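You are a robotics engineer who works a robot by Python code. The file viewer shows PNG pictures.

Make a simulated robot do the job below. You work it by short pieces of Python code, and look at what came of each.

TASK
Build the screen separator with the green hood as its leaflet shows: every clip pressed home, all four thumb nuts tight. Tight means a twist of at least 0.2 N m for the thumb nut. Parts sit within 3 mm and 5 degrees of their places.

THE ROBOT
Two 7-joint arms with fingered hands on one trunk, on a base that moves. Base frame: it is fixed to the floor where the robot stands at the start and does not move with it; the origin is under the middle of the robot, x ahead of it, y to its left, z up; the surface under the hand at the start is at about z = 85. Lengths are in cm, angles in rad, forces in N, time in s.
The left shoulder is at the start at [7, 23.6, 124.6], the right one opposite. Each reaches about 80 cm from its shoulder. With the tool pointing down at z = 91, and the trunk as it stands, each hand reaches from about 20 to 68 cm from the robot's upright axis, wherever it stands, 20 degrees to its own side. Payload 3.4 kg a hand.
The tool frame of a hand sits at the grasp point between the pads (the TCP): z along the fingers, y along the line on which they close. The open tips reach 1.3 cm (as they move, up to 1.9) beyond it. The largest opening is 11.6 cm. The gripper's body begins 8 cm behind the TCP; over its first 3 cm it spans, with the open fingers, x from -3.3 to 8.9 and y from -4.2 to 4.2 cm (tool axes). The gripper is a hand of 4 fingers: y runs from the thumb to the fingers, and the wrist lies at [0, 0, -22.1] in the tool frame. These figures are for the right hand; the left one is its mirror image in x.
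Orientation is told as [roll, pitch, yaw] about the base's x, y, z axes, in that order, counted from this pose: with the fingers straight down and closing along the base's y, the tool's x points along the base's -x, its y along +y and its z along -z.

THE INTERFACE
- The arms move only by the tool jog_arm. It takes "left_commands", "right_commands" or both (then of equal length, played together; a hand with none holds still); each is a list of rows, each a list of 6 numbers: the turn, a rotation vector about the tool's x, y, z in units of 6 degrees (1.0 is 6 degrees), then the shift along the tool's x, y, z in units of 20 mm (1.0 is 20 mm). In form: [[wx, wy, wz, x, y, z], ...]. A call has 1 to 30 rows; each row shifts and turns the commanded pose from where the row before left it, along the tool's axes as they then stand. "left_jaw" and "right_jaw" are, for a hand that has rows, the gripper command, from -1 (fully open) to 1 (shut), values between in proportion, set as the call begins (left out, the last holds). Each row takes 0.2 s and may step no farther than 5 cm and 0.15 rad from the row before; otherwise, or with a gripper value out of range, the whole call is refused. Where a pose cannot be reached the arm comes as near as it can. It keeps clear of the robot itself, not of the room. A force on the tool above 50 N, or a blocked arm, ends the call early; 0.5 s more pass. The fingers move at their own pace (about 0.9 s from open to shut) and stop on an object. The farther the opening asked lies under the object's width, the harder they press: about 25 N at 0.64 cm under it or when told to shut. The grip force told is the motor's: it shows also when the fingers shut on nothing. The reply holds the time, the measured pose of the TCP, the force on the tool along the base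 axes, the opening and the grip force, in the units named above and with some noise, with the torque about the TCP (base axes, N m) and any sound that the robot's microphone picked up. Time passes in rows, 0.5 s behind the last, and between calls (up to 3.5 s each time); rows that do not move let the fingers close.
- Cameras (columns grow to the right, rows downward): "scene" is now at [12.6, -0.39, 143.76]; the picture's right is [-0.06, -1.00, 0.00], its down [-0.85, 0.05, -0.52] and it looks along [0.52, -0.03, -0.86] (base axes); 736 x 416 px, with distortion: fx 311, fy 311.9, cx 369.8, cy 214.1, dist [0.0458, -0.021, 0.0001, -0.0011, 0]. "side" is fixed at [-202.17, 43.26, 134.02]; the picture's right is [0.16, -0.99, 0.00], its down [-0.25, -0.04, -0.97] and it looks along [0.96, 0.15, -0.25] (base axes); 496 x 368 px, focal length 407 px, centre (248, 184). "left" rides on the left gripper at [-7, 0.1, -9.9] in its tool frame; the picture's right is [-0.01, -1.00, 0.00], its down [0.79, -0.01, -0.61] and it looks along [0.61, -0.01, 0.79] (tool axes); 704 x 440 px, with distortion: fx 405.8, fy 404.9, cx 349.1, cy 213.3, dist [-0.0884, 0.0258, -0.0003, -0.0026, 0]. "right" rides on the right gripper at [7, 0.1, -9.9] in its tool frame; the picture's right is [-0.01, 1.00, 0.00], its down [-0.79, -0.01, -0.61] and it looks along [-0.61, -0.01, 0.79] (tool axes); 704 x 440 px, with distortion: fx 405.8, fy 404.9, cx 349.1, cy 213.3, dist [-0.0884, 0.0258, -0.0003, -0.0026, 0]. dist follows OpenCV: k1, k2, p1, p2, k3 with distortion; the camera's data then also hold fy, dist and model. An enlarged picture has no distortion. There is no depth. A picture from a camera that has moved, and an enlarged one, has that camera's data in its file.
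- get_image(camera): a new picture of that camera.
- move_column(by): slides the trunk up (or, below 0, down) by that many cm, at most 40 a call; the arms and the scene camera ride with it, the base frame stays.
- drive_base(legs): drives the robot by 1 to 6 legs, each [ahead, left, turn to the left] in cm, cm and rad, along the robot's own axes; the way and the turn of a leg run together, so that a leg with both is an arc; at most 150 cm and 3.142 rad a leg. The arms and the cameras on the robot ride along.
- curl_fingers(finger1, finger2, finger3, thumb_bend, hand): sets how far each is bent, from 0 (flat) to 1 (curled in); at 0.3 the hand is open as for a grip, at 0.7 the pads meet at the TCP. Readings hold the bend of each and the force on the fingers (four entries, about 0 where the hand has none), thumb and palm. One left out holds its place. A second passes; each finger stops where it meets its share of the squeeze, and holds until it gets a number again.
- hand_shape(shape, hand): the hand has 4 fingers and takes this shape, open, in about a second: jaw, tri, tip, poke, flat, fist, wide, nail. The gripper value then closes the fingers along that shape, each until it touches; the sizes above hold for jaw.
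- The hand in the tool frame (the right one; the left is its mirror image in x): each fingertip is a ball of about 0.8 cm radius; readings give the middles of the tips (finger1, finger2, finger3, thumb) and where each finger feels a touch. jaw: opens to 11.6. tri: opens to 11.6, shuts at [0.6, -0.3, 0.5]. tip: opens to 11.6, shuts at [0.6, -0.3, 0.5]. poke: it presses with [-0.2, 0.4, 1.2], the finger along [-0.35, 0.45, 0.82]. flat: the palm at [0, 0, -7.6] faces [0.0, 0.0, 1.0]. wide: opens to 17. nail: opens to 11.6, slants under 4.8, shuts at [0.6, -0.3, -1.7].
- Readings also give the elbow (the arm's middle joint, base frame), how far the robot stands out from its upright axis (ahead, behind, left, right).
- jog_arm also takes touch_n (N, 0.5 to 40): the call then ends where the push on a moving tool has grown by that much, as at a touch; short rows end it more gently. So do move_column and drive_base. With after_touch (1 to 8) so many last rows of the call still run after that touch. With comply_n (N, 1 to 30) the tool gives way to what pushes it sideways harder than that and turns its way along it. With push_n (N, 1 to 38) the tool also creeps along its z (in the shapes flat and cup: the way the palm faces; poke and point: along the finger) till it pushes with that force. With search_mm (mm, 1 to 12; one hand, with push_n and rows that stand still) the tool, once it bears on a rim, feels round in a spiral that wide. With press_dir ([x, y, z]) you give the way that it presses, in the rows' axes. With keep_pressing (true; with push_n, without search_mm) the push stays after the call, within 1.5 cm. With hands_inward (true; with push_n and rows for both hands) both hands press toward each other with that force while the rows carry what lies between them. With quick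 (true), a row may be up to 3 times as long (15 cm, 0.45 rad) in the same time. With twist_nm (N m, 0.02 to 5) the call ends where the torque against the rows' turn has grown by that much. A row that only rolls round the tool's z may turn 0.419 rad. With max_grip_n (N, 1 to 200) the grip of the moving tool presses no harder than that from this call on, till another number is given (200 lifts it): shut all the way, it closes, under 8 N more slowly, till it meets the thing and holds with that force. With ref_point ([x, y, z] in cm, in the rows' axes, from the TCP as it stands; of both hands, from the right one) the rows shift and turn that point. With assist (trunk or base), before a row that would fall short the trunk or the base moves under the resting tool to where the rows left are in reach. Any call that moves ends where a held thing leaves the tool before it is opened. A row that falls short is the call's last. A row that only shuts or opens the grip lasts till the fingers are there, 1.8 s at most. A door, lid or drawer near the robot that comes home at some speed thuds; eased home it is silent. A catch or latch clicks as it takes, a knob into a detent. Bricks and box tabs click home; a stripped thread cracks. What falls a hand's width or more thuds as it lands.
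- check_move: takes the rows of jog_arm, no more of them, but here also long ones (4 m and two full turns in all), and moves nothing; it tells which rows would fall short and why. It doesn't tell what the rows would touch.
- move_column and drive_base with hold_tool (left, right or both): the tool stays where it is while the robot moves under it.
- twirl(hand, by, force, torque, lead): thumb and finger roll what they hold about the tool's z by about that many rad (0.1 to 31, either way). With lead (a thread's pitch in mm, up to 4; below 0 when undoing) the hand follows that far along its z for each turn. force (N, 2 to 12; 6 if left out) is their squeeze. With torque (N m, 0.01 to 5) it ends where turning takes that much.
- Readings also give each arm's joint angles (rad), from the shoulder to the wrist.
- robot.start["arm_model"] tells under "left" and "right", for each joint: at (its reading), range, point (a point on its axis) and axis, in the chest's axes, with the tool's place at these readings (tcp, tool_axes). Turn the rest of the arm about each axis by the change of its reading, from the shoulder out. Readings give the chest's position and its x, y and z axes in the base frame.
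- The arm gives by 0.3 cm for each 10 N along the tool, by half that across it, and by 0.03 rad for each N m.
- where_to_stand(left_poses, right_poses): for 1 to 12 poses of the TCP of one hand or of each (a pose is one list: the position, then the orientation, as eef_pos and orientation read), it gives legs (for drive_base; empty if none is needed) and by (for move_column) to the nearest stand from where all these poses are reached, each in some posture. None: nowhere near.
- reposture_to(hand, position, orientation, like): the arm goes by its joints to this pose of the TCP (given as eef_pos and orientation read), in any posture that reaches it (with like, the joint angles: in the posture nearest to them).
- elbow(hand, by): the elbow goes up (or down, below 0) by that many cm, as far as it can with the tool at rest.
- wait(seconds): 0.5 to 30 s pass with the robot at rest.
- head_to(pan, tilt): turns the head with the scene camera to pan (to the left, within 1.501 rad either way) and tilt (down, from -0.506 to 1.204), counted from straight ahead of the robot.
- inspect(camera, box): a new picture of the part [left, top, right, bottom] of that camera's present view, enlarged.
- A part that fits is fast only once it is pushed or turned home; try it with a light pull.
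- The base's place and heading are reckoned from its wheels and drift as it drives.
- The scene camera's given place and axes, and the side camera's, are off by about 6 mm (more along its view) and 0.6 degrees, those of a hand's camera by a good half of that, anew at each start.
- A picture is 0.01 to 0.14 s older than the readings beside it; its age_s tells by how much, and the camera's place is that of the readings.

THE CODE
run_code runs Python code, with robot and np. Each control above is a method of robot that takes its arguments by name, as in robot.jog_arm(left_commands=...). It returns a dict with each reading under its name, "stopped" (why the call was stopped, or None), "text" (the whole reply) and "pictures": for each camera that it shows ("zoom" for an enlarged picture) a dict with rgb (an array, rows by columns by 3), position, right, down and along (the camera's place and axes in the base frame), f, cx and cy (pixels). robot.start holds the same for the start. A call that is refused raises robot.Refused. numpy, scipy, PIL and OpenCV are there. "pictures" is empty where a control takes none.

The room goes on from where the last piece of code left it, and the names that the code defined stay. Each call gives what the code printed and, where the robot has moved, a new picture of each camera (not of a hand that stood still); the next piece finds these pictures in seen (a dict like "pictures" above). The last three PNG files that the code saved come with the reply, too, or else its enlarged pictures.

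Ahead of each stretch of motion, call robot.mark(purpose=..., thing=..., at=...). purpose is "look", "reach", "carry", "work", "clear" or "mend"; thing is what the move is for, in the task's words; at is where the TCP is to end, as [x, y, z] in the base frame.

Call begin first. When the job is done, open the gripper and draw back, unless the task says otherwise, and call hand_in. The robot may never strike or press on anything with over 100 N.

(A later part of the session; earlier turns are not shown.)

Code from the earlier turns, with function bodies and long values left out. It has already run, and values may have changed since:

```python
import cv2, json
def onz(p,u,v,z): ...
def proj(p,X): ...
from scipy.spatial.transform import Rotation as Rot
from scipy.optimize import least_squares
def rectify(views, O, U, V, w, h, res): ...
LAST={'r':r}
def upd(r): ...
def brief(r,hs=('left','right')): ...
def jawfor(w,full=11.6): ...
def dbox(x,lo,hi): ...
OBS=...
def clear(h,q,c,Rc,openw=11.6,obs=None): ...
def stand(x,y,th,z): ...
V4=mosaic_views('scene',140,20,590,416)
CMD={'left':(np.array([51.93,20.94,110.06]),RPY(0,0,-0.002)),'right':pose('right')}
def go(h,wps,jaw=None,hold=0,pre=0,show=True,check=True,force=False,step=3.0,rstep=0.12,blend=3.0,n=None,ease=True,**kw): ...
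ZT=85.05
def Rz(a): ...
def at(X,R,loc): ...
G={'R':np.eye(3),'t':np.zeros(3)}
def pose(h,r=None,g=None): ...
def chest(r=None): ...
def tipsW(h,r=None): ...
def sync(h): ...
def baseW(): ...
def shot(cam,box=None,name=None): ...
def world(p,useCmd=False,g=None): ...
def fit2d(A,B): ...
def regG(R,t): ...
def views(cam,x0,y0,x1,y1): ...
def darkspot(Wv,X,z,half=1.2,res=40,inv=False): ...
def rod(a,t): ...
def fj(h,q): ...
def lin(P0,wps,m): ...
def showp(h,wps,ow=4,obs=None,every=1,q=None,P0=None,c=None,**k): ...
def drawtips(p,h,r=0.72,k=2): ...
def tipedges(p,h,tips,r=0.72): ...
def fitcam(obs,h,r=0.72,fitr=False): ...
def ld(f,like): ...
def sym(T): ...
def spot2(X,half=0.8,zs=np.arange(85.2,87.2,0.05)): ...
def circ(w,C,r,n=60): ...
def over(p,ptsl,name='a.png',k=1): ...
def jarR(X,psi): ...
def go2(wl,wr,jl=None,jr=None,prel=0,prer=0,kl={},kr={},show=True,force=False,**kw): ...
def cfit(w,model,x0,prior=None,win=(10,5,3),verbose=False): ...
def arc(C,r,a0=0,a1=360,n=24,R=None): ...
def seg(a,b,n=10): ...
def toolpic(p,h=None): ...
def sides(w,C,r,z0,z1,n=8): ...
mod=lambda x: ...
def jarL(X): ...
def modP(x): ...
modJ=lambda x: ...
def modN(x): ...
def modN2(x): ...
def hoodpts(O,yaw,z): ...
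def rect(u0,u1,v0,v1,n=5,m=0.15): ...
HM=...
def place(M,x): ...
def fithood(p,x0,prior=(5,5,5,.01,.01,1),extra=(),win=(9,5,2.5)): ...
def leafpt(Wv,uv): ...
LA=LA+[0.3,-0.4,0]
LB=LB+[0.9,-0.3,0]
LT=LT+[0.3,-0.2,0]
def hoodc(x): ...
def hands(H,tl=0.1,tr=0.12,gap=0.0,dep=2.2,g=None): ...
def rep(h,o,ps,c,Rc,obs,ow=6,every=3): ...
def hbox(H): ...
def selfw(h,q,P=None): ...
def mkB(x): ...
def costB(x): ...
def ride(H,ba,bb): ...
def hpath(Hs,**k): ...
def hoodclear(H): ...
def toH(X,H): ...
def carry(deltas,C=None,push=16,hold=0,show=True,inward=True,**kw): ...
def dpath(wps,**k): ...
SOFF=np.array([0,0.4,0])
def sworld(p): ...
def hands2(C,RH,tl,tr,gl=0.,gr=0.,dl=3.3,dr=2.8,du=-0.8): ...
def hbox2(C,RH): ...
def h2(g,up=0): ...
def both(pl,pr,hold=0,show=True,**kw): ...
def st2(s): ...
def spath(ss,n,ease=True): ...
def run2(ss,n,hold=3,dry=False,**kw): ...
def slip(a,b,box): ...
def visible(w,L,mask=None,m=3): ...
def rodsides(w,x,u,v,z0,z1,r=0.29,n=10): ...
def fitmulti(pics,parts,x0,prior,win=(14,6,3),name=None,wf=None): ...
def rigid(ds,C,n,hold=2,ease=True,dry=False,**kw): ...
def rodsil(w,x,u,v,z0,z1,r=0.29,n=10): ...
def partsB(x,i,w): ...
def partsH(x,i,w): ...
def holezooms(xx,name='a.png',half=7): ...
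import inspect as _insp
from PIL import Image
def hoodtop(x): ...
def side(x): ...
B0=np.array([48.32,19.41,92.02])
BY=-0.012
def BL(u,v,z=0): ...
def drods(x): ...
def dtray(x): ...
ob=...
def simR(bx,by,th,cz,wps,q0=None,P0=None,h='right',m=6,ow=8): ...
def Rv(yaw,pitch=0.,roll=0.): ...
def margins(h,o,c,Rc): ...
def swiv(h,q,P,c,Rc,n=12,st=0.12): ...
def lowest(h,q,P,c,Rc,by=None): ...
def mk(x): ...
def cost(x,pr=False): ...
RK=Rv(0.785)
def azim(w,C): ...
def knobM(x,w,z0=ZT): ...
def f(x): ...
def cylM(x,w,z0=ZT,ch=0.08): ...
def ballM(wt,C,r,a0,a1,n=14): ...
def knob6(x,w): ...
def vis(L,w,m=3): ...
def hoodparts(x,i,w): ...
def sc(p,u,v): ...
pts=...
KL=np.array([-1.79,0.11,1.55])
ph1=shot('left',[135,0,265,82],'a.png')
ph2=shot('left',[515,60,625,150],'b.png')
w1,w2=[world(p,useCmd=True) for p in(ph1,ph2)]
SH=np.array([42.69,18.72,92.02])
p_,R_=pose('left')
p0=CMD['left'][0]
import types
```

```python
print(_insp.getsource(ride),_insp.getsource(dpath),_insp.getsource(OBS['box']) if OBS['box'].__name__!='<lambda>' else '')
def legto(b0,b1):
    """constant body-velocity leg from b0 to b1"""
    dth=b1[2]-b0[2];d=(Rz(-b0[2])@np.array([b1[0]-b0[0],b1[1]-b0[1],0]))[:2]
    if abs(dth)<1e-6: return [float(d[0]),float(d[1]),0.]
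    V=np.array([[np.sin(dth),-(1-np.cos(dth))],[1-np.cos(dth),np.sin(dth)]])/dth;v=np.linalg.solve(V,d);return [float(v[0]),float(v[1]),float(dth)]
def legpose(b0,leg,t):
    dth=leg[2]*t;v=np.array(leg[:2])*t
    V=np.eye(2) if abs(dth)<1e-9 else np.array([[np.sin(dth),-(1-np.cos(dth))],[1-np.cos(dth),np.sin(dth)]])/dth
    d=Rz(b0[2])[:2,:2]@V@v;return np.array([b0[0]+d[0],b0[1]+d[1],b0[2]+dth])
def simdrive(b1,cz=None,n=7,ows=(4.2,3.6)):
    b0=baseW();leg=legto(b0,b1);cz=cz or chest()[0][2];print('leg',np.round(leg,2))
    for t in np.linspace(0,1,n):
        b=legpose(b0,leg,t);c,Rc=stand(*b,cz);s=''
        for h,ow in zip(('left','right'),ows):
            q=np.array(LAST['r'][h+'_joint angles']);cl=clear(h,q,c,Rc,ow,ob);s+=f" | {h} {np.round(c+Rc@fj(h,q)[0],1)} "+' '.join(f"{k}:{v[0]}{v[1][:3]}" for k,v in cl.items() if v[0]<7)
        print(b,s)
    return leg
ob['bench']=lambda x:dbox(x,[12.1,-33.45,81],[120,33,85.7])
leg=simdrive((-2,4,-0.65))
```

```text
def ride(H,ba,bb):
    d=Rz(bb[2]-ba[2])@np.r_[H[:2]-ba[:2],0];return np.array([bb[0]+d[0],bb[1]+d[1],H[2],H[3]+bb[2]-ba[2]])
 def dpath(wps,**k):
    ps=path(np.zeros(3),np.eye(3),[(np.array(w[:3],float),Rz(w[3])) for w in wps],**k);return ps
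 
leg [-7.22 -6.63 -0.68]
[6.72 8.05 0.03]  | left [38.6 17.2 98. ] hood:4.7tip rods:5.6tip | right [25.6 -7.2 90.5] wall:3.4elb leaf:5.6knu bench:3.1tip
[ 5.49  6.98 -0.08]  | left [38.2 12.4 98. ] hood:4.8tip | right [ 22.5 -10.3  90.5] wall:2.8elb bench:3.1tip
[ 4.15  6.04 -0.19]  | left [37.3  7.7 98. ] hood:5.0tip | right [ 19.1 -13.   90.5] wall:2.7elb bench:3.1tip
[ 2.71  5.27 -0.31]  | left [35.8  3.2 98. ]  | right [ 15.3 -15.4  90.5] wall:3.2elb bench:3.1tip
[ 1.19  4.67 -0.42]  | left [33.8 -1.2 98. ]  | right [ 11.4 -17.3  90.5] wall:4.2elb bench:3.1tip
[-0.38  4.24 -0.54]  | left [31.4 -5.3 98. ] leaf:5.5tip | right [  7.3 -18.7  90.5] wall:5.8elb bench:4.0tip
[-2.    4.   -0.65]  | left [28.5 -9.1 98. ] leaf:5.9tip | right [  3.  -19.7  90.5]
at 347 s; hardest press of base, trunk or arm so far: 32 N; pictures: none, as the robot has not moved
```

```python
def drive(leg,**kw):
    r=upd(robot.drive_base(legs=[leg] if np.ndim(leg)==1 else leg,**kw))
    for h in CMD: sync(h)
    brief(r);print(baseW(),{h:CMD[h][0] for h in CMD});return r
robot.mark(purpose='reach',thing='display',at=[28.5,-9.1,98.])
r=drive(leg)
```

```text
t 349.8 stopped: None | base [-1.53, 4.2, -0.651] chest z 138.17
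  left pos [29.19, -8.84, 97.99] ori [-0.001, 0.001, 0.002] F [0.5, 0.5, 0.5] M [0.0, -0.02, -0.03] open 4.22 grip 0.1
    q [0.806, 0.637, -1.424, 2.063, -2.26, 1.567, 0.463] elbow [40.46, 19.79, 122.03] ff [0.0, 0.0, 0.0, 0.0, 0.0, 0.1]
  right pos [3.7, -19.31, 90.57] ori [0.087, -0.159, 2.958] F [-0.7, -0.6, 0.0] M [-0.01, 0.0, 0.04] open 3.53 grip 0.1
    q [-0.483, 0.344, -0.59, 2.204, -0.068, -1.789, 1.759] elbow [-22.9, -18.3, 113.91] ff [0.1, 0.1, 0.0, 0.0, 0.0, 0.0]
  >> hardest press of base, trunk or arm so far: 32 N
  >> stops so far: 4
[-1.78  3.88 -0.65] {'left': array([28.94, -9.17, 97.98]), 'right': array([  3.39, -19.61,  90.57])}
at 350 s; hardest press of base, trunk or arm so far: 32 N; pictures: scene, right, left, side
```

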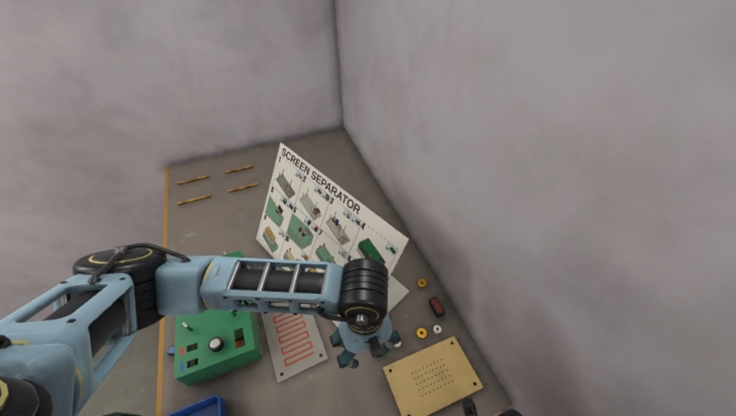

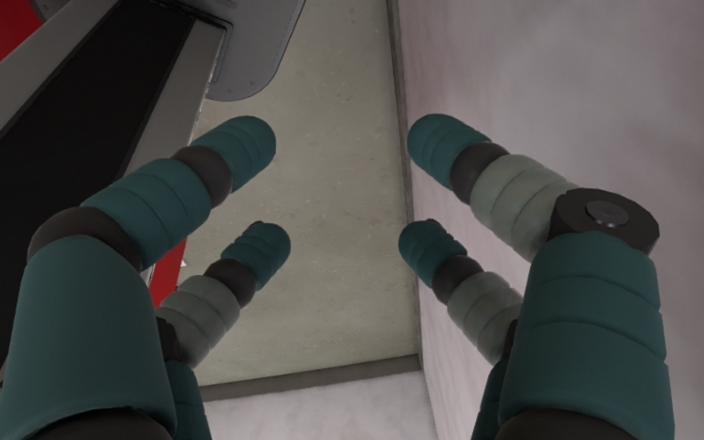

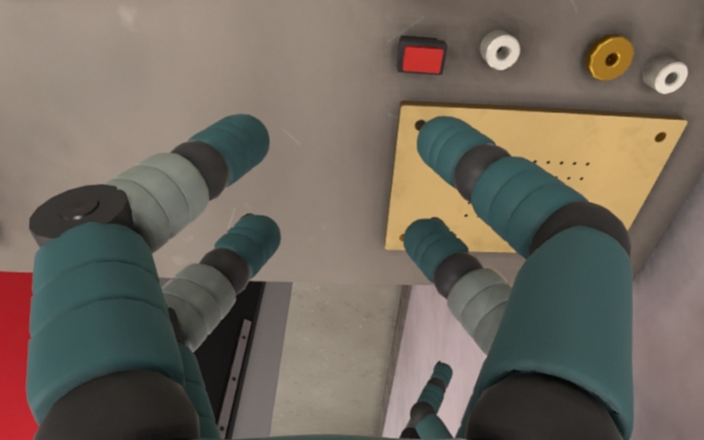

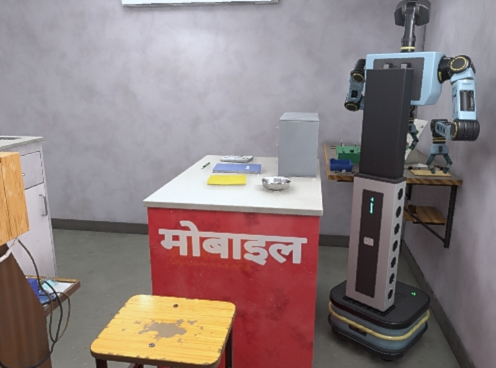

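```python
S8=views('scene',160,220,500,416);W8=[world(p) for p in S8]
gh0=np.array([(17.81,-13.33),(26.61,-13.35),(17.79,-28.7),(26.58,-28.73)])+[0,0.4]
gh=np.array([darkspot(W8,g,85.7)[0] for g in gh0]);print('scene gold holes - ref',gh[:,:2]-gh0)
pl1=shot('left',[385,25,545,145]);pl2=shot('left',[570,25,704,155]);Wl=[world(pl1),world(pl2)]
print('left gold',[darkspot(Wl,g,85.7,half=0.9)[0][:2]-g for g in gh0[[3]]], onz(Wl[0],*( (420-385)*4.4,(125-25)*4.4),85.7))
w=Wl[0];x,e,n=cfit(w,lambda x:cylM(np.r_[x,1.32,0.89],w),[31.09,-16.75],win=(30,8,3));print('spacer',x,e)
ph=shot('scene',[165,305,270,390]);w=world(ph)
x,e,n=cfit(w,lambda x:place(HM[:1]+HM[2:],np.r_[x[:3],0,0,x[3]]),np.r_[B0,BY],prior=np.array([1,1,.01,.05]),win=(16,6,3));print('hood',x,e)
over(ph,[proj(w,L) for L in place(HM,np.r_[x[:3],0,0,x[3]])],'b.png')
im=rectify(W8,[48,-8,ZT],[0,-1,0],[-1,0,0],28,34,30);Image.fromarray(np.clip(im*1.4,0,255).astype(np.uint8)).save('a.png')
pd1=shot('scene',[405,285,467,325],'c.png')
```

```text
scene gold holes - ref [[-0.73  0.19]
 [-0.71 -0.93]
 [-0.96 -0.79]
 [ 0.55 -0.01]]
left gold [array([ 0.49, -0.01])] [ 24.49 -13.25  85.7 ]
spacer [ 30.97 -17.06] 0.9
hood [48.41 19.66 92.02 -0.03] 1.26
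at 350 s; hardest press of base, trunk or arm so far: 32 N; pictures: b.png, a.png, c.png
```

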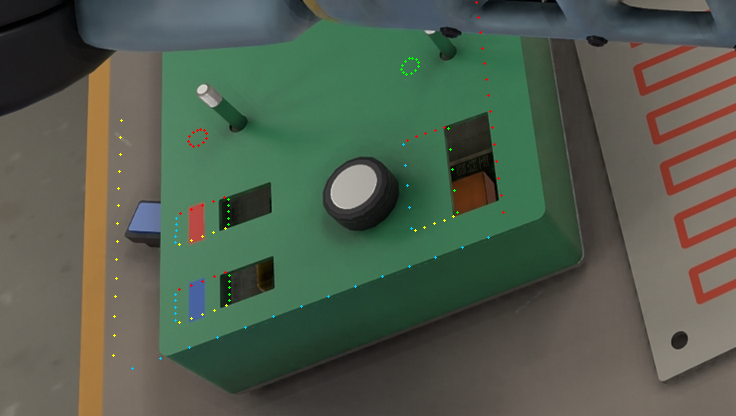

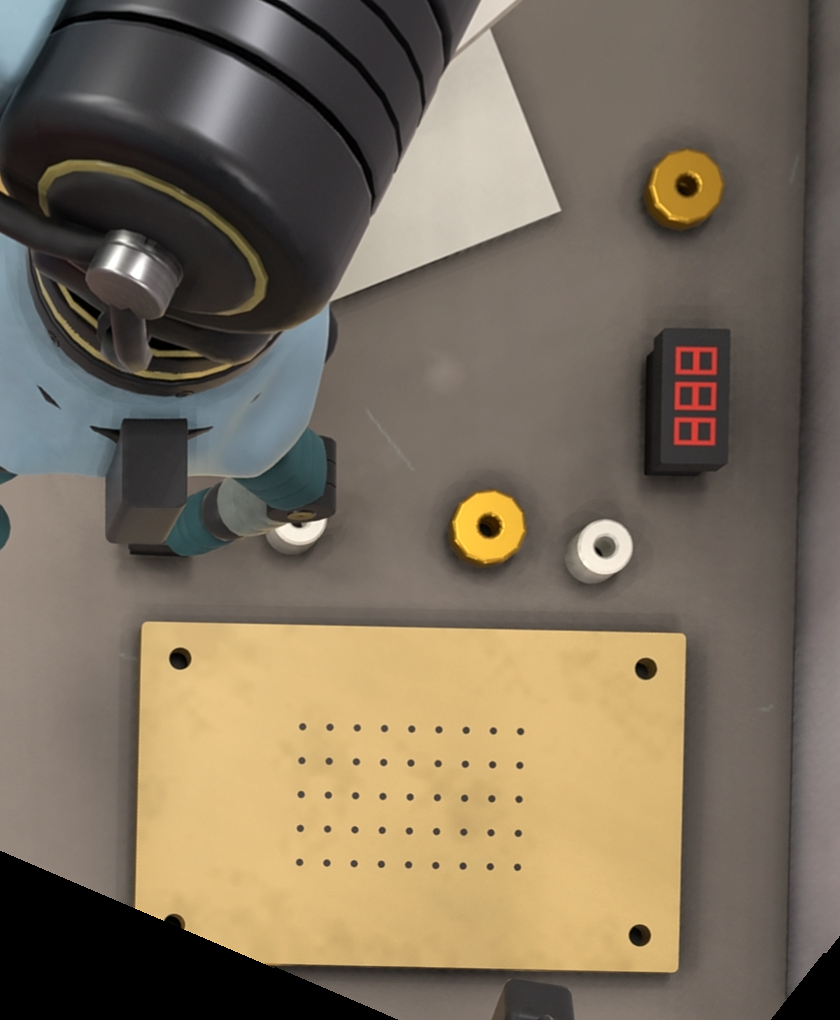

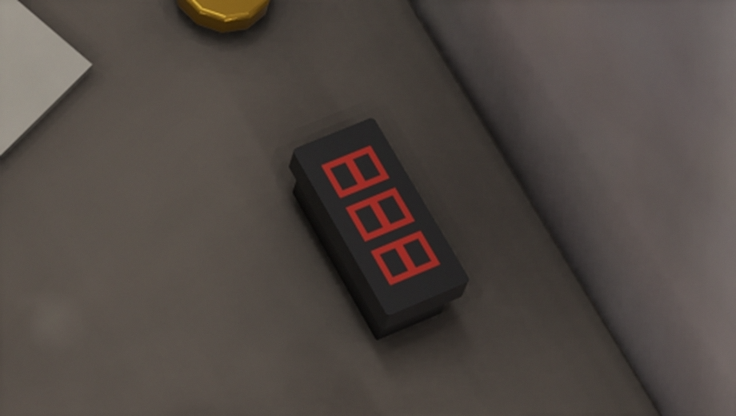

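```python
pf=shot('left');wf=world(pf,useCmd=True)
print('left: holes',onz(wf,420,125,85.7),onz(wf,660.5,136.5,85.7),onz(wf,403,238,85.7),'corners',onz(wf,401,105,85.7),onz(wf,687,120,85.7),onz(wf,385.5,250,85.7))
print('spacer top',onz(wf,503,53,ZT+1.32),'nut',onz(wf,612,60,ZT+.7),'sp2',onz(wf,671,77,ZT+1.32),'red',onz(wf,423.5,60,ZT+2.15))
Wv=[dict(p,position=np.array(p['position'])+SOFF) for p in V4]
def px2(u,v): return np.array([48-v/30,-8-u/30])
gs=[darkspot(W8,onz(dict(W8[0]),*proj(W8[0],np.r_[px2(*p),ZT])[0],85.7),85.7,half=0.8)[0] for p in((180,658),(645,668),(640,935))];print('scene holes',gs)
w=world(ph);hp=[onz(w,237,126,92.02),onz(w,447,55,92.02),onz(w,160,356,92.02),onz(w,547,217,92.02),onz(w,354,186,93.55)];print('scene hood',hp)
print([BL(0,4.4),BL(0,-4.4),BL(-8.8,7.5),BL(-8.8,-7.5),BL(-5.4,-.56)])
```

```text
left: holes [ 25.86 -13.59  85.7 ] [ 25.53 -29.03  85.7 ] [ 17.01 -13.36  85.7 ] corners [ 27.09 -12.35  85.7 ] [ 26.69 -30.25  85.7 ] [ 15.82 -12.17  85.7 ]
spacer top [ 30.38 -17.41  86.37] nut [ 30.09 -23.91  85.75] sp2 [ 29.49 -27.33  86.37] red [ 30.13 -13.1   87.2 ]
scene holes [array([ 25.9, -13.9,  85.7]), array([ 25.57, -29.29,  85.7 ]), array([ 16.76, -29.09,  85.7 ])]
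scene hood [array([48.41, 22.45, 92.02]), array([48.1 , 13.66, 92.02]), array([39.88, 25.72, 92.02]), array([39.24, 10.77, 92.02]), array([42.96, 17.58, 93.55])]
[array([48.37, 23.81, 92.02]), array([48.27, 15.01, 92.02]), array([39.61, 27.02, 92.02]), array([39.43, 12.02, 92.02]), array([42.91, 18.91, 92.02])]
at 350 s; hardest press of base, trunk or arm so far: 32 N; pictures: none, as the robot has not moved
```

```python
A=np.array([gs[0],gs[1],gs[2],hp[0],hp[1]])+SOFF;Bm=np.array([[26.61,-12.95,85.7],[26.58,-28.33,85.7],[17.79,-28.3,85.7],BL(0,4.4),BL(0,-4.4)])
o=fit2d(A,Bm);R_,t_=o[0],o[1];print(np.arctan2(R_[1,0],R_[0,0]),t_,(A@R_.T+t_-Bm).round(2))
regG(R_,t_);print(baseW(),CMD['left'])
def sreal(p):
    q=dict(p);q['G']=G.copy();return sworld(q)
w=sreal(pd1)
obs=[('f1',1,1,(292,150)),('f1',1,-1,(376,116)),('f1',-1,-1,(469,279)),('f1',-1,1,(386,318)),('f0',1,1,(289,168)),('f0',-1,1,(381,335)),('f0',-1,-1,(464,295))]
def f(x):
    cx,cy,th,af,bf,h0,h1=x;R=Rz(th);o=[]
    for k,sa,sb,uv in obs: o+=list(proj(w,np.array([cx,cy,ZT+{'f0':h0,'f1':h1}[k]])+R@[sa*af,sb*bf,0])[0]-uv)
    return np.r_[o,(h1-1.9)*30]
s=least_squares(f,[35.4,-29,0,2.2,1.1,1.1,1.9]);print(s.x.round(3),np.abs(s.fun).max());xd=s.x
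print('wall',onz(w,415,5,ZT),onz(w,655,410,ZT),'foot',onz(w,92,65,ZT+.1))
pf2=shot('scene',[385,222,425,262],'a.png')
```

```text
0.019661169593443353 [0.45 0.03 0.  ] [[ 0.   -0.01  0.  ]
 [-0.   -0.02  0.  ]
 [-0.02 -0.02  0.  ]
 [ 0.02  0.02  0.  ]
 [ 0.    0.03  0.  ]]
[-1.41  3.88 -0.63] (array([29.56, -8.56, 97.98]), array([[-1.  , -0.02,  0.  ],
       [-0.02,  1.  , -0.  ],
       [-0.  , -0.  , -1.  ]]))
[ 35.16 -29.34   0.     2.18   1.12   0.99   1.9 ] 2.73655929281972
wall [ 40.33 -33.68  85.05] [ 29.31 -33.48  85.05] foot [ 41.86 -25.42  85.15]
at 350 s; hardest press of base, trunk or arm so far: 32 N; pictures: a.png
```

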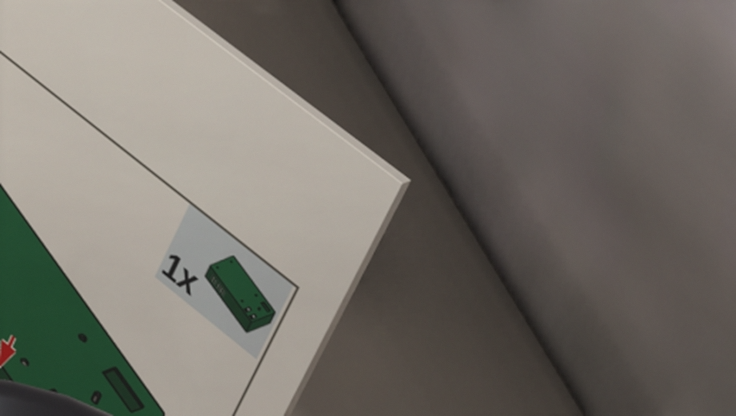

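```python
w=sworld(pf2);print([onz(w,410,181,z) for z in(111,111.6,112.2)],LB+LT-LA)
ob['wall']=lambda x:x[1]+33.5
DC=np.array([35.16,-29.34,ZT])
for cz,pitch,roll,yy in((138.17,0.1,0,-26),(133,0.1,0,-26),(133,0.1,-0.06,-26.3),(130,0.1,0,-26),(130,0.14,0,-26)):
    print('chest',cz,pitch,roll)
    c,Rc=chest();c=c.copy();dz=cz-c[2];c[2]=cz;P0=(CMD['left'][0]+[0,0,dz],CMD['left'][1])
    Wd=[(np.array([28.5,-17,92.]),Rv(0,0.15)),(np.array([31.5,-24.5,91.5]),Rv(0,0.15,roll)),(np.array([35.1,yy,90.3]),Rv(0,pitch,roll)),(np.array([35.1,yy,87.0]),Rv(0,pitch,roll))]
    showp('left',Wd,ow=9,every=3,P0=P0,c=(c,Rc),obs={k:ob[k] for k in('wall','leaf')},blend=2)
```

```text
[array([ 40.37, -21.83, 111.  ]), array([ 40.  , -21.57, 111.6 ]), array([ 39.62, -21.32, 112.2 ])] [ 40.4  -21.25 111.6 ]
chest 138.17 0.1 0
0 [29.4 -9.8 97.1] [ 0.81  0.58 -1.44  1.99 -2.29  1.56  0.46] el [ 40.  19. 122.] self 12.3 wall:16.8knu leaf:4.8tip
3 [ 28.7 -16.3  92.6] [ 0.81  0.29 -1.53  1.65 -2.43  1.52  0.46] el [ 37.  12. 120.] self 11.8 wall:10.3knu leaf:1.8cam
6 [ 31.3 -23.5  91.5] [ 0.87  0.05 -1.49  1.23 -2.39  1.43  0.31] el [ 34.   5. 121.] self 9.8 wall:3.1knu leaf:3.6cam
9 [ 35.1 -26.   87.9] [ 0.88 -0.1  -1.45  0.8  -2.31  1.25  0.07] el [ 32.   2. 121.] self 8.9 wall:0.6knu leaf:2.7for
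10 [ 35.1 -26.   87. ] [ 0.87 -0.13 -1.45  0.74 -2.31  1.22  0.05] el [ 31.   2. 121.] self 8.6 wall:0.6knu leaf:2.7for
chest 133 0.1 0
0 [ 29.4 -10.1  92.7] [ 0.82  0.57 -1.43  2.   -2.28  1.58  0.47] el [ 40.  18. 117.] self 12.4 wall:16.5knu leaf:4.0cam
3 [ 29.  -18.2  91.9] [ 0.89  0.25 -1.48  1.68 -2.37  1.62  0.47] el [ 38.  10. 116.] self 12.4 wall:8.4knu leaf:1.7cam
6 [ 32.9 -25.   91. ] [ 0.96  0.05 -1.43  1.26 -2.31  1.51  0.27] el [ 35.   5. 118.] self 11.3 wall:1.6knu leaf:4.7cam
9 [ 35.1 -26.   87. ] [ 0.93 -0.02 -1.43  1.01 -2.29  1.37  0.13] el [ 34.   3. 117.] self 10.3 wall:0.6knu leaf:2.2for
chest 133 0.1 -0.06
0 [ 29.4 -10.1  92.7] [ 0.82  0.57 -1.43  2.   -2.28  1.58  0.47] el [ 40.  18. 117.] self 12.4 wall:16.5knu leaf:3.9cam
3 [ 29.1 -18.3  91.9] [ 0.89  0.26 -1.48  1.69 -2.37  1.61  0.47] el [ 38.  10. 116.] self 12.4 wall:8.4knu leaf:1.7cam
6 [ 32.9 -25.2  91. ] [ 0.94  0.1  -1.43  1.32 -2.34  1.46  0.29] el [ 36.   6. 117.] self 11.5 wall:1.7knu leaf:4.3cam
9 [ 35.1 -26.3  87. ] [ 0.92  0.03 -1.43  1.08 -2.31  1.32  0.16] el [ 34.   4. 117.] self 10.5 wall:0.6knu leaf:1.9for
chest 130 0.1 0
0 [ 29.4 -10.   90.2] [ 0.83  0.57 -1.43  2.01 -2.27  1.59  0.47] el [ 40.  18. 114.] self 12.5 wall:16.5knu leaf:2.8cam
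3 [ 29.  -18.1  91.9] [ 0.93  0.26 -1.45  1.75 -2.32  1.69  0.49] el [ 38.  10. 114.] self 13.1 wall:8.5knu leaf:1.7cam
6 [ 32.9 -25.   91. ] [ 1.    0.07 -1.41  1.33 -2.28  1.58  0.29] el [ 36.   5. 116.] self 12.1 wall:1.6knu leaf:4.7cam
9 [ 35.1 -26.   87. ] [ 0.97  0.02 -1.41  1.11 -2.27  1.44  0.16] el [ 35.   4. 115.] self 11.2 wall:0.6knu leaf:1.9for
chest 130 0.14 0
0 [ 29.4 -10.   90.2] [ 0.83  0.57 -1.43  2.01 -2.27  1.59  0.47] el [ 40.  18. 114.] self 12.5 wall:16.5knu leaf:2.8cam
3 [ 29.  -18.1  91.9] [ 0.93  0.26 -1.45  1.75 -2.32  1.69  0.49] el [ 38.  10. 114.] self 13.1 wall:8.5knu leaf:1.7cam
6 [ 32.9 -25.   91. ] [ 1.    0.07 -1.42  1.34 -2.29  1.58  0.3 ] el [ 36.   5. 116.] self 12.0 wall:1.6knu leaf:4.7cam
9 [ 35.1 -26.   87. ] [ 0.97  0.02 -1.43  1.13 -2.3   1.45  0.2 ] el [ 35.   4. 115.] self 11.2 wall:0.6knu leaf:2.7for
at 350 s; hardest press of base, trunk or arm so far: 32 N; pictures: none, as the robot has not moved
```

```python
RD=Rv(0,0.08)
Wd=[(np.array([27.3,-16.5,93.]),Rv(0,0.15)),(np.array([31,-24.0,91.5]),Rv(0,0.15)),(np.array([35.0,-24.8,90.3]),RD)]
q=showp('left',Wd,ow=11.2,every=2,obs={k:ob[k] for k in('wall','leaf')},blend=2,step=2.5);print(selfw('left',q))
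robot.mark(purpose='reach',thing='display',at=[35.1,-25.3,87.2])
r=go('left',Wd,jaw=jawfor(11.2),blend=2,step=2.5,hold=1,max_grip_n=30)
pd2=shot('left',[400,40,640,190],'a.png')
```

```text
0 [29.3 -9.6 97.3] [ 0.81  0.58 -1.44  2.   -2.28  1.57  0.47] el [ 40.  19. 122.] self 12.2 wall:16.5j2 leaf:5.2tip
2 [ 28.2 -13.4  94.9] [ 0.81  0.4  -1.5   1.83 -2.38  1.57  0.49] el [ 38.  14. 120.] self 12.0 wall:12.7j2 leaf:3.7cam
4 [ 27.8 -17.3  92.9] [ 0.82  0.24 -1.53  1.62 -2.44  1.54  0.48] el [ 36.  10. 120.] self 11.2 wall:8.8j2 leaf:2.8cam
6 [ 29.7 -21.4  92. ] [ 0.85  0.12 -1.51  1.39 -2.41  1.48  0.38] el [ 35.   7. 120.] self 10.2 wall:4.7j2 leaf:2.7cam
8 [ 32.6 -24.3  91. ] [ 0.88  0.03 -1.47  1.14 -2.35  1.39  0.24] el [ 34.   5. 121.] self 9.8 wall:1.9j2 leaf:4.1cam
10 [ 35.  -24.8  90.3] [ 0.9   0.01 -1.43  1.01 -2.3   1.33  0.12] el [ 34.   4. 121.] self 10.0 wall:1.3j2 leaf:2.2wri
(np.float64(15.080908617684535), np.float64(3.319426330237108), np.float64(29.706031750545925))
t 352.9 stopped: None | base [-1.53, 4.2, -0.649] chest z 138.17
  left pos [34.53, -25.14, 90.57] ori [0.0, -0.085, -0.019] F [1.1, 0.3, 0.8] M [0.04, 0.05, 0.02] open 11.23 grip 0.0
    q [0.904, 0.024, -1.447, 1.049, -2.292, 1.344, 0.141] elbow [34.47, 4.15, 121.36] ff [0.0, 0.0, 0.1, 0.0, 0.0, 0.0]
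  >> left joints allow a turn about the tool's z of: [3.142, -3.142]
  >> hardest press of base, trunk or arm so far: 32 N
  >> stops so far: 4
    cmd [ 35.  -24.8  90.3] meas-cmd [ 0.16 -0.03  0.27] [-0.   -0.29 -0.08]
at 353 s; hardest press of base, trunk or arm so far: 32 N; pictures: scene, left, side, a.png
```

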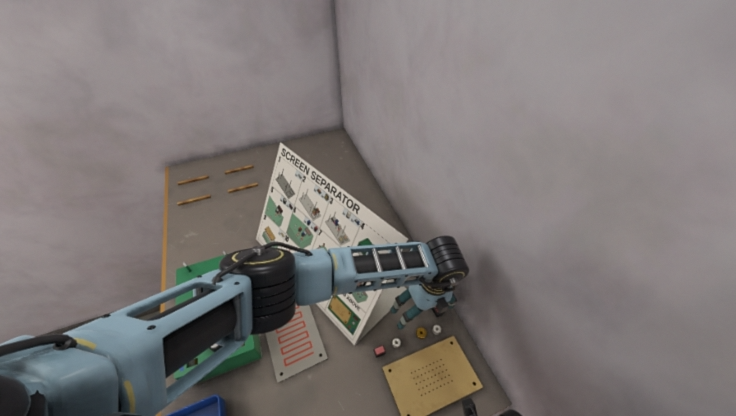

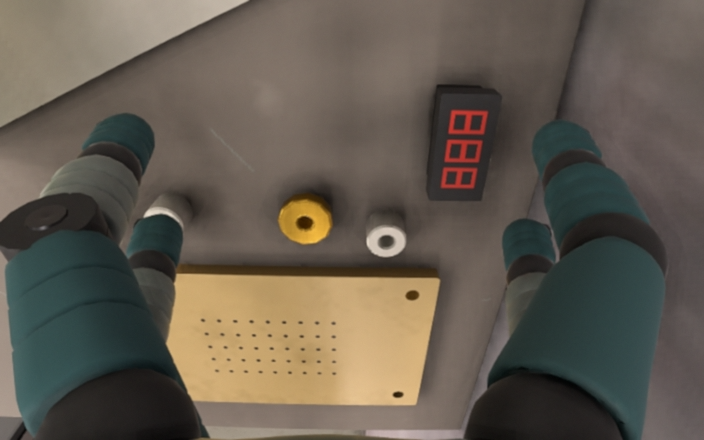

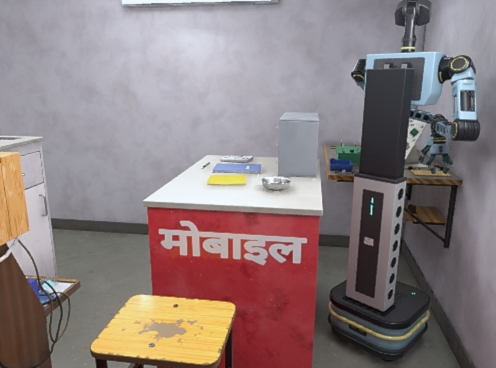

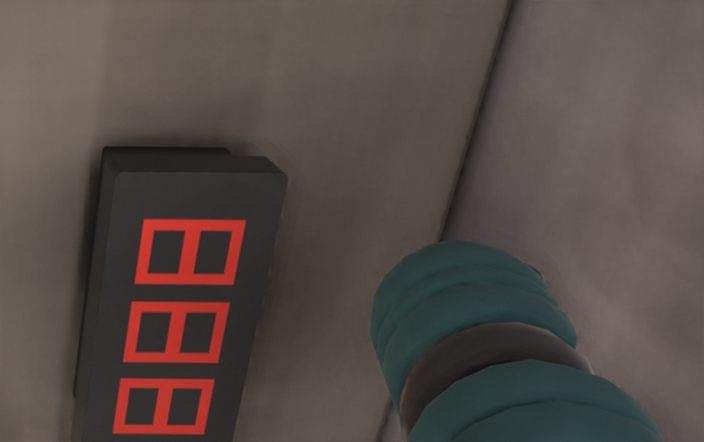

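```python
pd3=shot('left',[400,75,530,212],'a.png');Image.fromarray(cv2.resize(np.clip(pd3['rgb']*2.0,0,255).astype(np.uint8),None,fx=2,fy=2,interpolation=cv2.INTER_CUBIC)).save('a.png');print(pd3['rgb'].shape)
pw=shot('scene',[370,205,480,300],'b.png')
```

```text
(442, 704, 3)
at 353 s; hardest press of base, trunk or arm so far: 32 N; pictures: a.png, b.png
```

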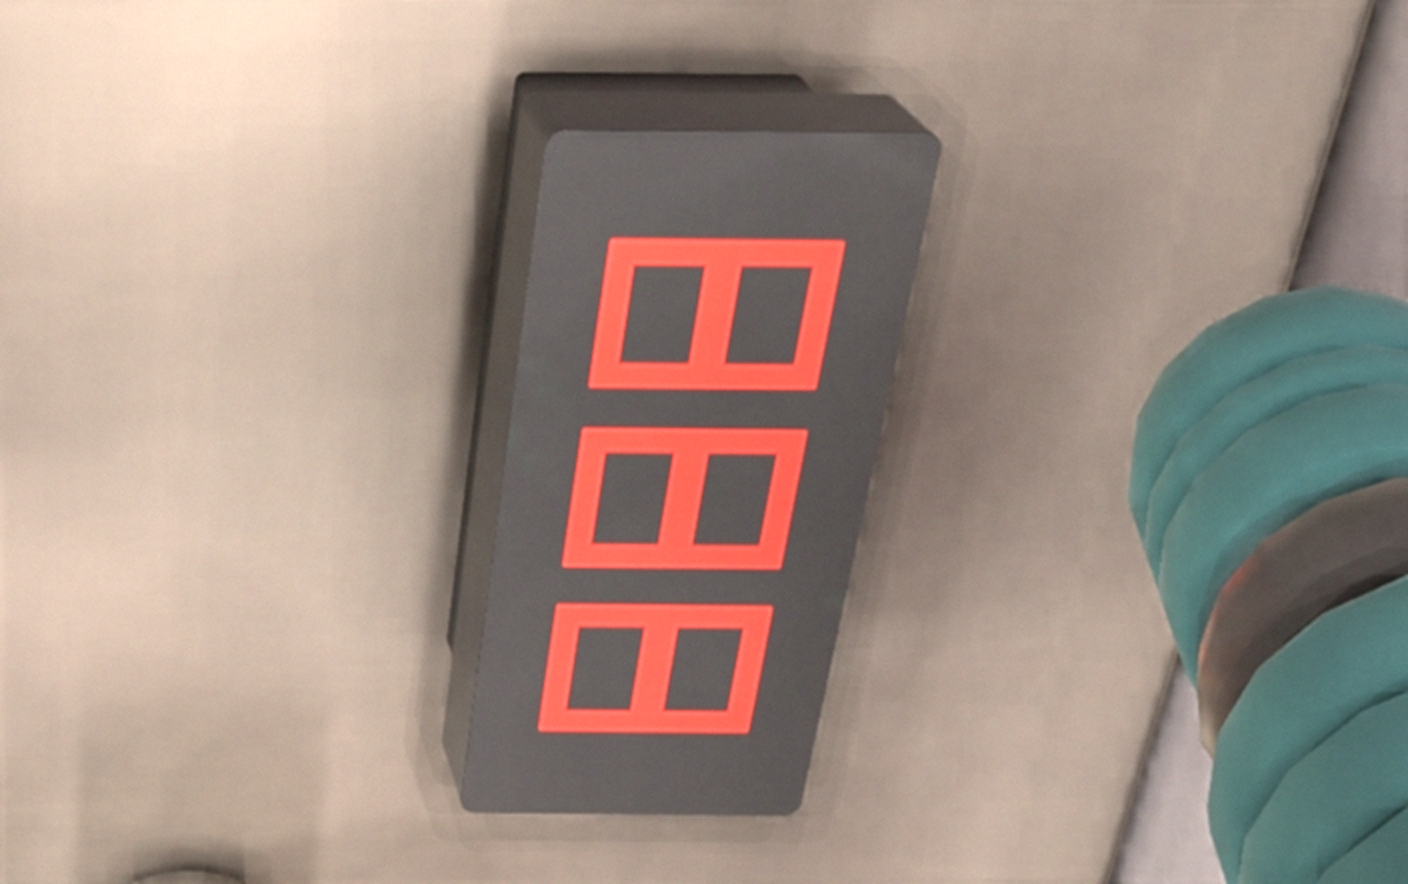

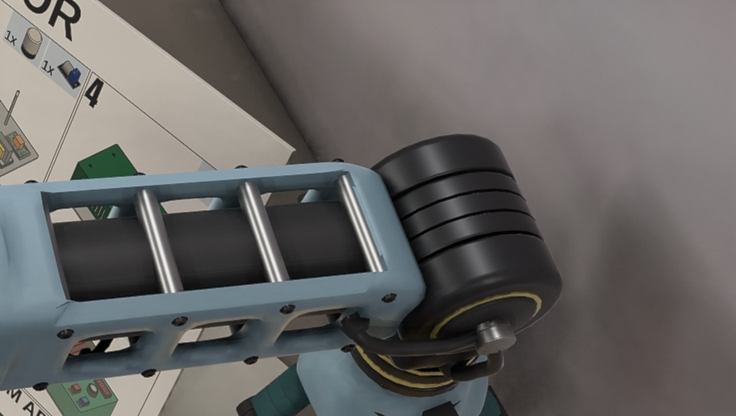

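```python
w=world(pd3)
obs=[('f1',1,1,(547,130)),('f1',1,-1,(945,133)),('f1',-1,-1,(800,816)),('f1',-1,1,(460,812)),('f0',1,-1,(893,95)),('f0',-1,1,(442,752)),('b0',1,1,(516,72)),('b0',1,-1,(803,74)),('b0',-1,1,(446,648)),('d',1,1,(611,237)),('d',1,-1,(846,239)),('d',-1,-1,(749,733)),('d',-1,1,(537,731))]
def f(x):
    cx,cy,th,af,bf,h0,h1,ab,bb,ad,bd=x;R=Rz(th);o=[]
    for k,sa,sb,uv in obs:
        a,b={'f':(af,bf),'b':(ab,bb),'d':(ad,bd)}[k[0]]
        o+=list(proj(w,np.array([cx,cy,ZT+{'b0':0,'f0':h0,'f1':h1,'d':h1+.01}[k]])+R@[sa*a,sb*b,0])[0]-(np.array(uv)-.5)/2)
    return np.r_[o,(af-ab-bf+bb)*100,(h1-1.9)*3]
for uc in(False,True):
    w=world(pd3,useCmd=uc);s=least_squares(f,[35.2,-29.3,0,2.2,1.1,1.1,1.9,2,.9,1.5,.7]);print(s.x.round(3),np.abs(s.fun).max())
    print('wall',onz(w,1375/2,0,ZT),onz(w,1115/2,880/2,ZT))
xd=s.x
print(tipsW('left'))
```

```text
[ 35.36 -29.33   0.     2.19   1.09   1.15   1.97   2.     0.9    1.59   0.67] 2.06057246353771
wall [ 37.83 -33.63  85.05] [ 31.48 -33.63  85.05]
[ 35.28 -29.23   0.01   2.15   1.07   1.12   1.92   1.97   0.88   1.57   0.66] 2.2428835087278003
wall [ 37.72 -33.45  85.05] [ 31.46 -33.48  85.05]
[[ 37.11 -18.38  90.27]
 [ 33.27 -18.44  89.91]
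 [ 33.28 -31.24  89.88]
 [ 37.14 -31.2   90.23]]
at 353 s; hardest press of base, trunk or arm so far: 32 N; pictures: none, as the robot has not moved
```

```python
MID=np.array([0,0,.5])
r=go('left',[at([35.3,-25.15,88.4],RD,MID),at([35.3,-25.15,ZT+1.58],RD,MID)],n=8,blend=0.5,touch_n=3)
print(tipsW('left'))
pd4=shot('left',[420,90,600,260],'a.png')
```

```text
t 355.0 stopped: None | base [-1.53, 4.2, -0.649] chest z 138.17
  left pos [34.51, -25.31, 86.97] ori [0.002, -0.085, -0.019] F [-0.5, 0.4, -0.4] M [-0.01, -0.01, 0.01] open 11.23 grip 0.0
    q [0.871, -0.056, -1.466, 0.855, -2.297, 1.237, 0.079] elbow [32.37, 2.62, 120.76] ff [0.0, 0.1, 0.0, 0.1, 0.0, 0.1]
  >> left joints allow a turn about the tool's z of: [3.142, -3.142]
  >> hardest press of base, trunk or arm so far: 32 N
  >> stops so far: 4
    cmd [ 35.26 -25.15  87.13] meas-cmd [-0.11  0.15 -0.16] [ 0.11 -0.29 -0.07]
[[ 37.09 -18.55  86.69]
 [ 33.25 -18.61  86.32]
 [ 33.26 -31.41  86.27]
 [ 37.12 -31.37  86.61]]
at 355 s; hardest press of base, trunk or arm so far: 32 N; pictures: scene, left, side, a.png
```

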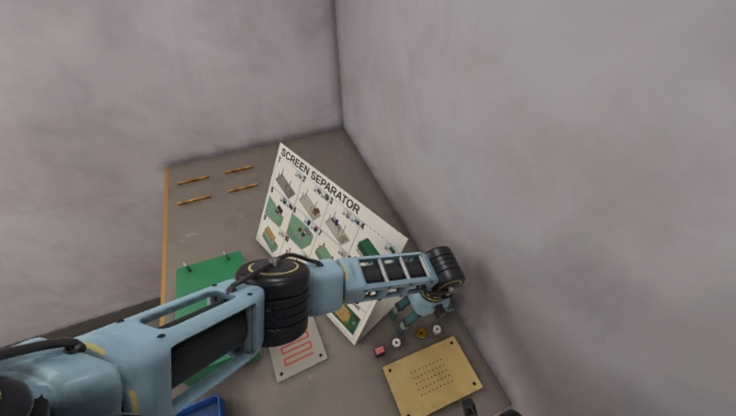

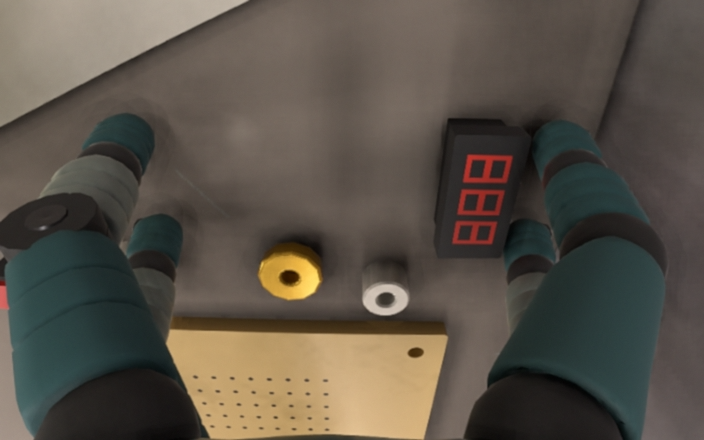

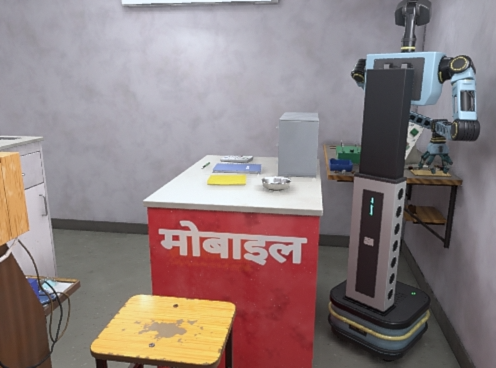

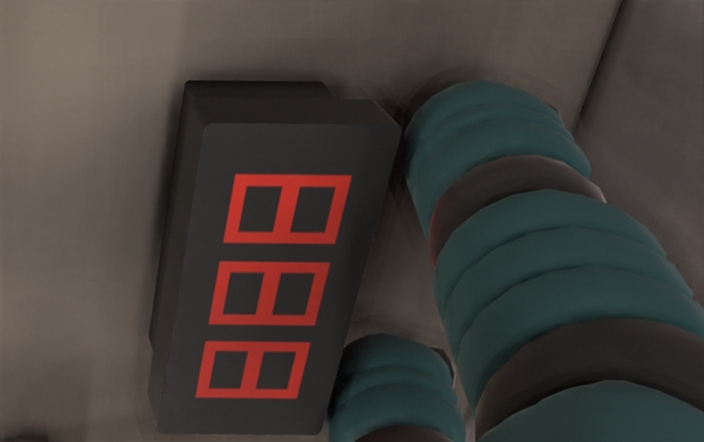

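```python
DA,DB,DH0,DH1=2.17,1.08,1.14,1.94
dig=[]
for cu in(-1.13,0,1.13): dig+=[L+[0,0,DH1+.01] for L in rect(cu-0.45,cu+0.45,-0.665,0.665,n=5,m=0.12)]
DM=dig+[seg([1.985,-.7,0],[1.985,.7,0],6),seg([-DA,-.8,DH1],[-DA,.8,DH1],6),seg([-1,-DB,DH1],[1.2,-DB,DH1],6)]
def tool6(x6,p):
    P_,R_=p['cmd'][p['cam']];return R_.T@(x6[:3]-P_),R_.T@Rot.from_euler('xyz',x6[3:]).as_matrix()
w=world(pd4,useCmd=True)
x,e,n=cfit(w,lambda x:place(DM,x),[35.3,-29.25,ZT,0,0,0],prior=np.array([1,1,1,.02,.02,.1]),win=(16,6,3));print(x,e,n);xd=x
over(pd4,[proj(w,L) for L in place(DM,x)],'a.png')
P_,R_=CMD['left'];tp=np.array(LAST['r']['left_fingertips'])@R_.T+P_;print((tp-x[:3]))
```

```text
[ 35.32 -29.35  85.19   0.01   0.     0.  ] 0.48 78
[[ 1.87 10.65  1.63]
 [-1.96 10.58  1.28]
 [-1.94 -2.22  1.25]
 [ 1.93 -2.17  1.58]]
at 355 s; hardest press of base, trunk or arm so far: 32 N; pictures: a.png
```

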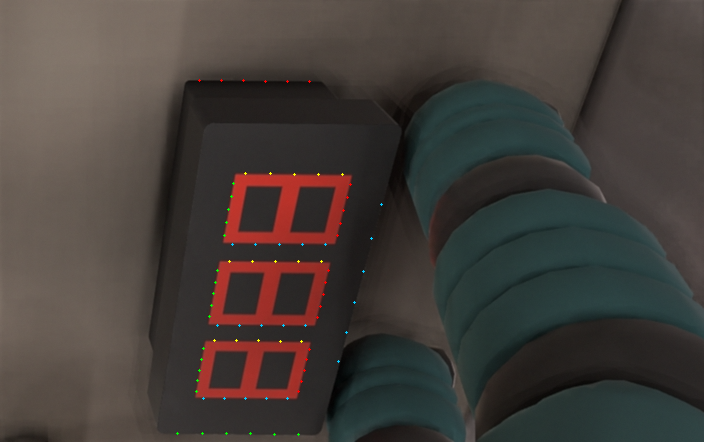

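```python
r=go('left',[(CMD['left'][0]+[0.04,0,0.14],RD)],n=1,show=False)
r=go('left',[],jaw=jawfor(8.0),hold=2,max_grip_n=5)
pd5=shot('left',[370,90,550,260],'a.png');w=world(pd5,useCmd=True)
x,e,n=cfit(w,lambda x:place(DM,x),[35.3,-28.05,ZT,0,0,0],prior=np.array([1,1,1,.1,.05,.1]),win=(16,6,3));print(x,e,n)
over(pd5,[proj(w,L) for L in place(DM,x)],'a.png')
```

```text
t 357.5 stopped: stopped in row 2 (left hand): the held thing left the tool; the commanded pose is now the measured one | base [-1.53, 4.2, -0.649] chest z 138.17
  left pos [34.65, -25.46, 87.27] ori [0.002, -0.085, -0.019] F [-0.5, 0.6, -0.1] M [0.02, 0.01, -0.01] open 8.16 grip 0.0
    q [0.873, -0.049, -1.466, 0.871, -2.299, 1.244, 0.086] elbow [32.46, 3.18, 120.72] ff [0.0, 0.0, 0.0, 0.0, 0.0, 0.0]
  >> left_mean force: [0.0, -0.13, -0.02]
  >> right_mean force: [-0.19, 0.01, -0.07]
  >> left joints allow a turn about the tool's z of: [3.142, -3.142]
  >> hardest press of base, trunk or arm so far: 32 N
  >> stops so far: 4
  >> stopped in row 2 (left hand): the held thing left the tool; the commanded pose is now the measured one
[ 35.34 -27.91  85.04   0.06   0.    -0.03] 0.73 55
at 357 s; hardest press of base, trunk or arm so far: 32 N; pictures: scene, left, side, a.png
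```

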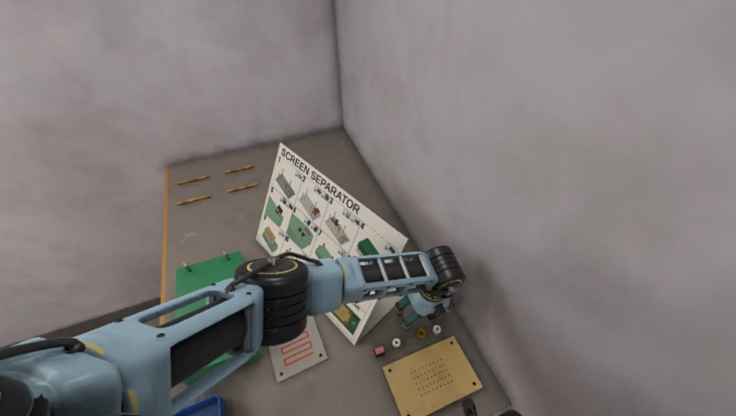

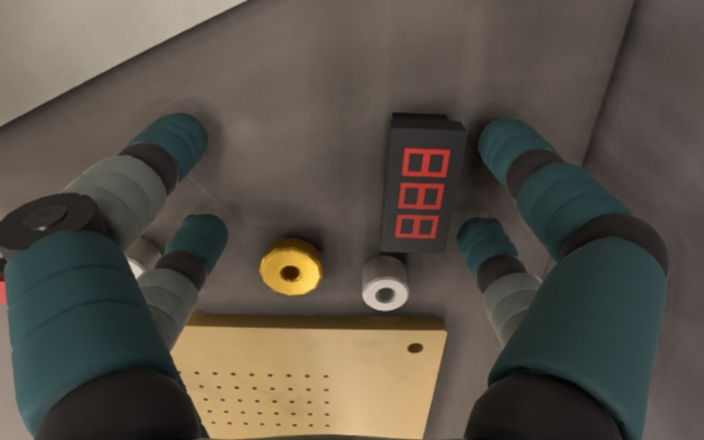

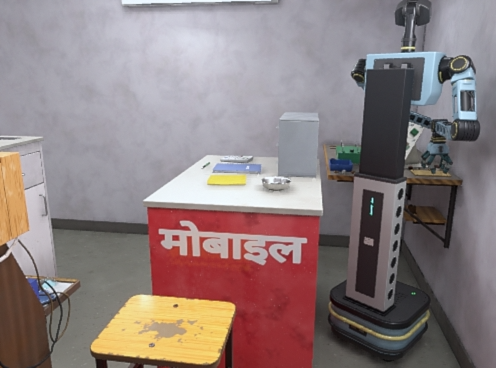

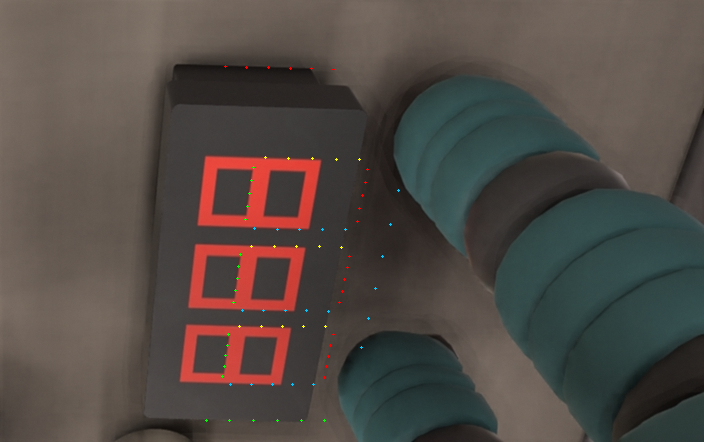

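```python
def dispfit(p,z,prior=(1,1,1,.1,.05,.1),name='a.png',M=None):
    w=world(p,useCmd=True);a=np.asarray(p['rgb']).astype(float);m=(a[...,0]>1.7*a[...,1])&(a[...,0]>1.7*a[...,2])&(a[...,0]>70)
    v,u=np.nonzero(m);P=np.array([onz(w,uu,vv,z+DH1) for uu,vv in zip(u[::25],v[::25])]);c=(P.min(0)+P.max(0))/2;M=M or DM
    x,e,n=cfit(w,lambda x:place(M,x),[c[0],c[1],z,0,0,0],prior=np.array(prior),win=(10,5,3));over(p,[proj(w,L) for L in place(M,x)],name);return x,e,n
x,e,n=dispfit(pd5,ZT+.1,prior=(1,1,1,.01,.01,.1));print(x,e,n,CMD['left'][0])
r=go('left',[at([x[0],-26.3,x[2]+1.58],RD,MID)],jaw=jawfor(4.6),n=3)
pd6=shot('left',[300,90,480,260],'a.png');x,e,n=dispfit(pd6,ZT+.1,prior=(1,1,1,.01,.01,.1));print(x,e,n)
P_,R_=CMD['left'];tp=np.array(LAST['r']['left_fingertips'])@R_.T+P_;print((tp-x[:3]))
```

```text
[ 35.36 -27.46  85.07   0.01   0.    -0.02] 0.59 78 [ 35.25 -25.06  87.25]
t 358.6 stopped: None | base [-1.53, 4.2, -0.649] chest z 138.17
  left pos [34.68, -26.54, 86.96] ori [0.002, -0.085, -0.019] F [0.1, 0.3, -0.4] M [-0.02, -0.02, 0.01] open 4.52 grip 0.0
    q [0.883, -0.119, -1.461, 0.752, -2.285, 1.216, 0.042] elbow [31.34, 1.29, 121.32] ff [0.1, 0.0, 0.1, 0.0, 0.1, 0.0]
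  >> left joints allow a turn about the tool's z of: [3.142, -3.142]
  >> hardest press of base, trunk or arm so far: 32 N
  >> stops so far: 4
    cmd [ 35.32 -26.3   87.15] meas-cmd [ 0.01  0.08 -0.19] [ 0.11 -0.29 -0.07]
[ 35.33 -27.42  85.16   0.     0.     0.02] 0.5 77
[[ 1.93  4.27  1.66]
 [-1.89  4.23  1.31]
 [-1.86 -2.    1.32]
 [ 1.93 -1.99  1.62]]
at 359 s; hardest press of base, trunk or arm so far: 32 N; pictures: scene, left, side, a.png
```

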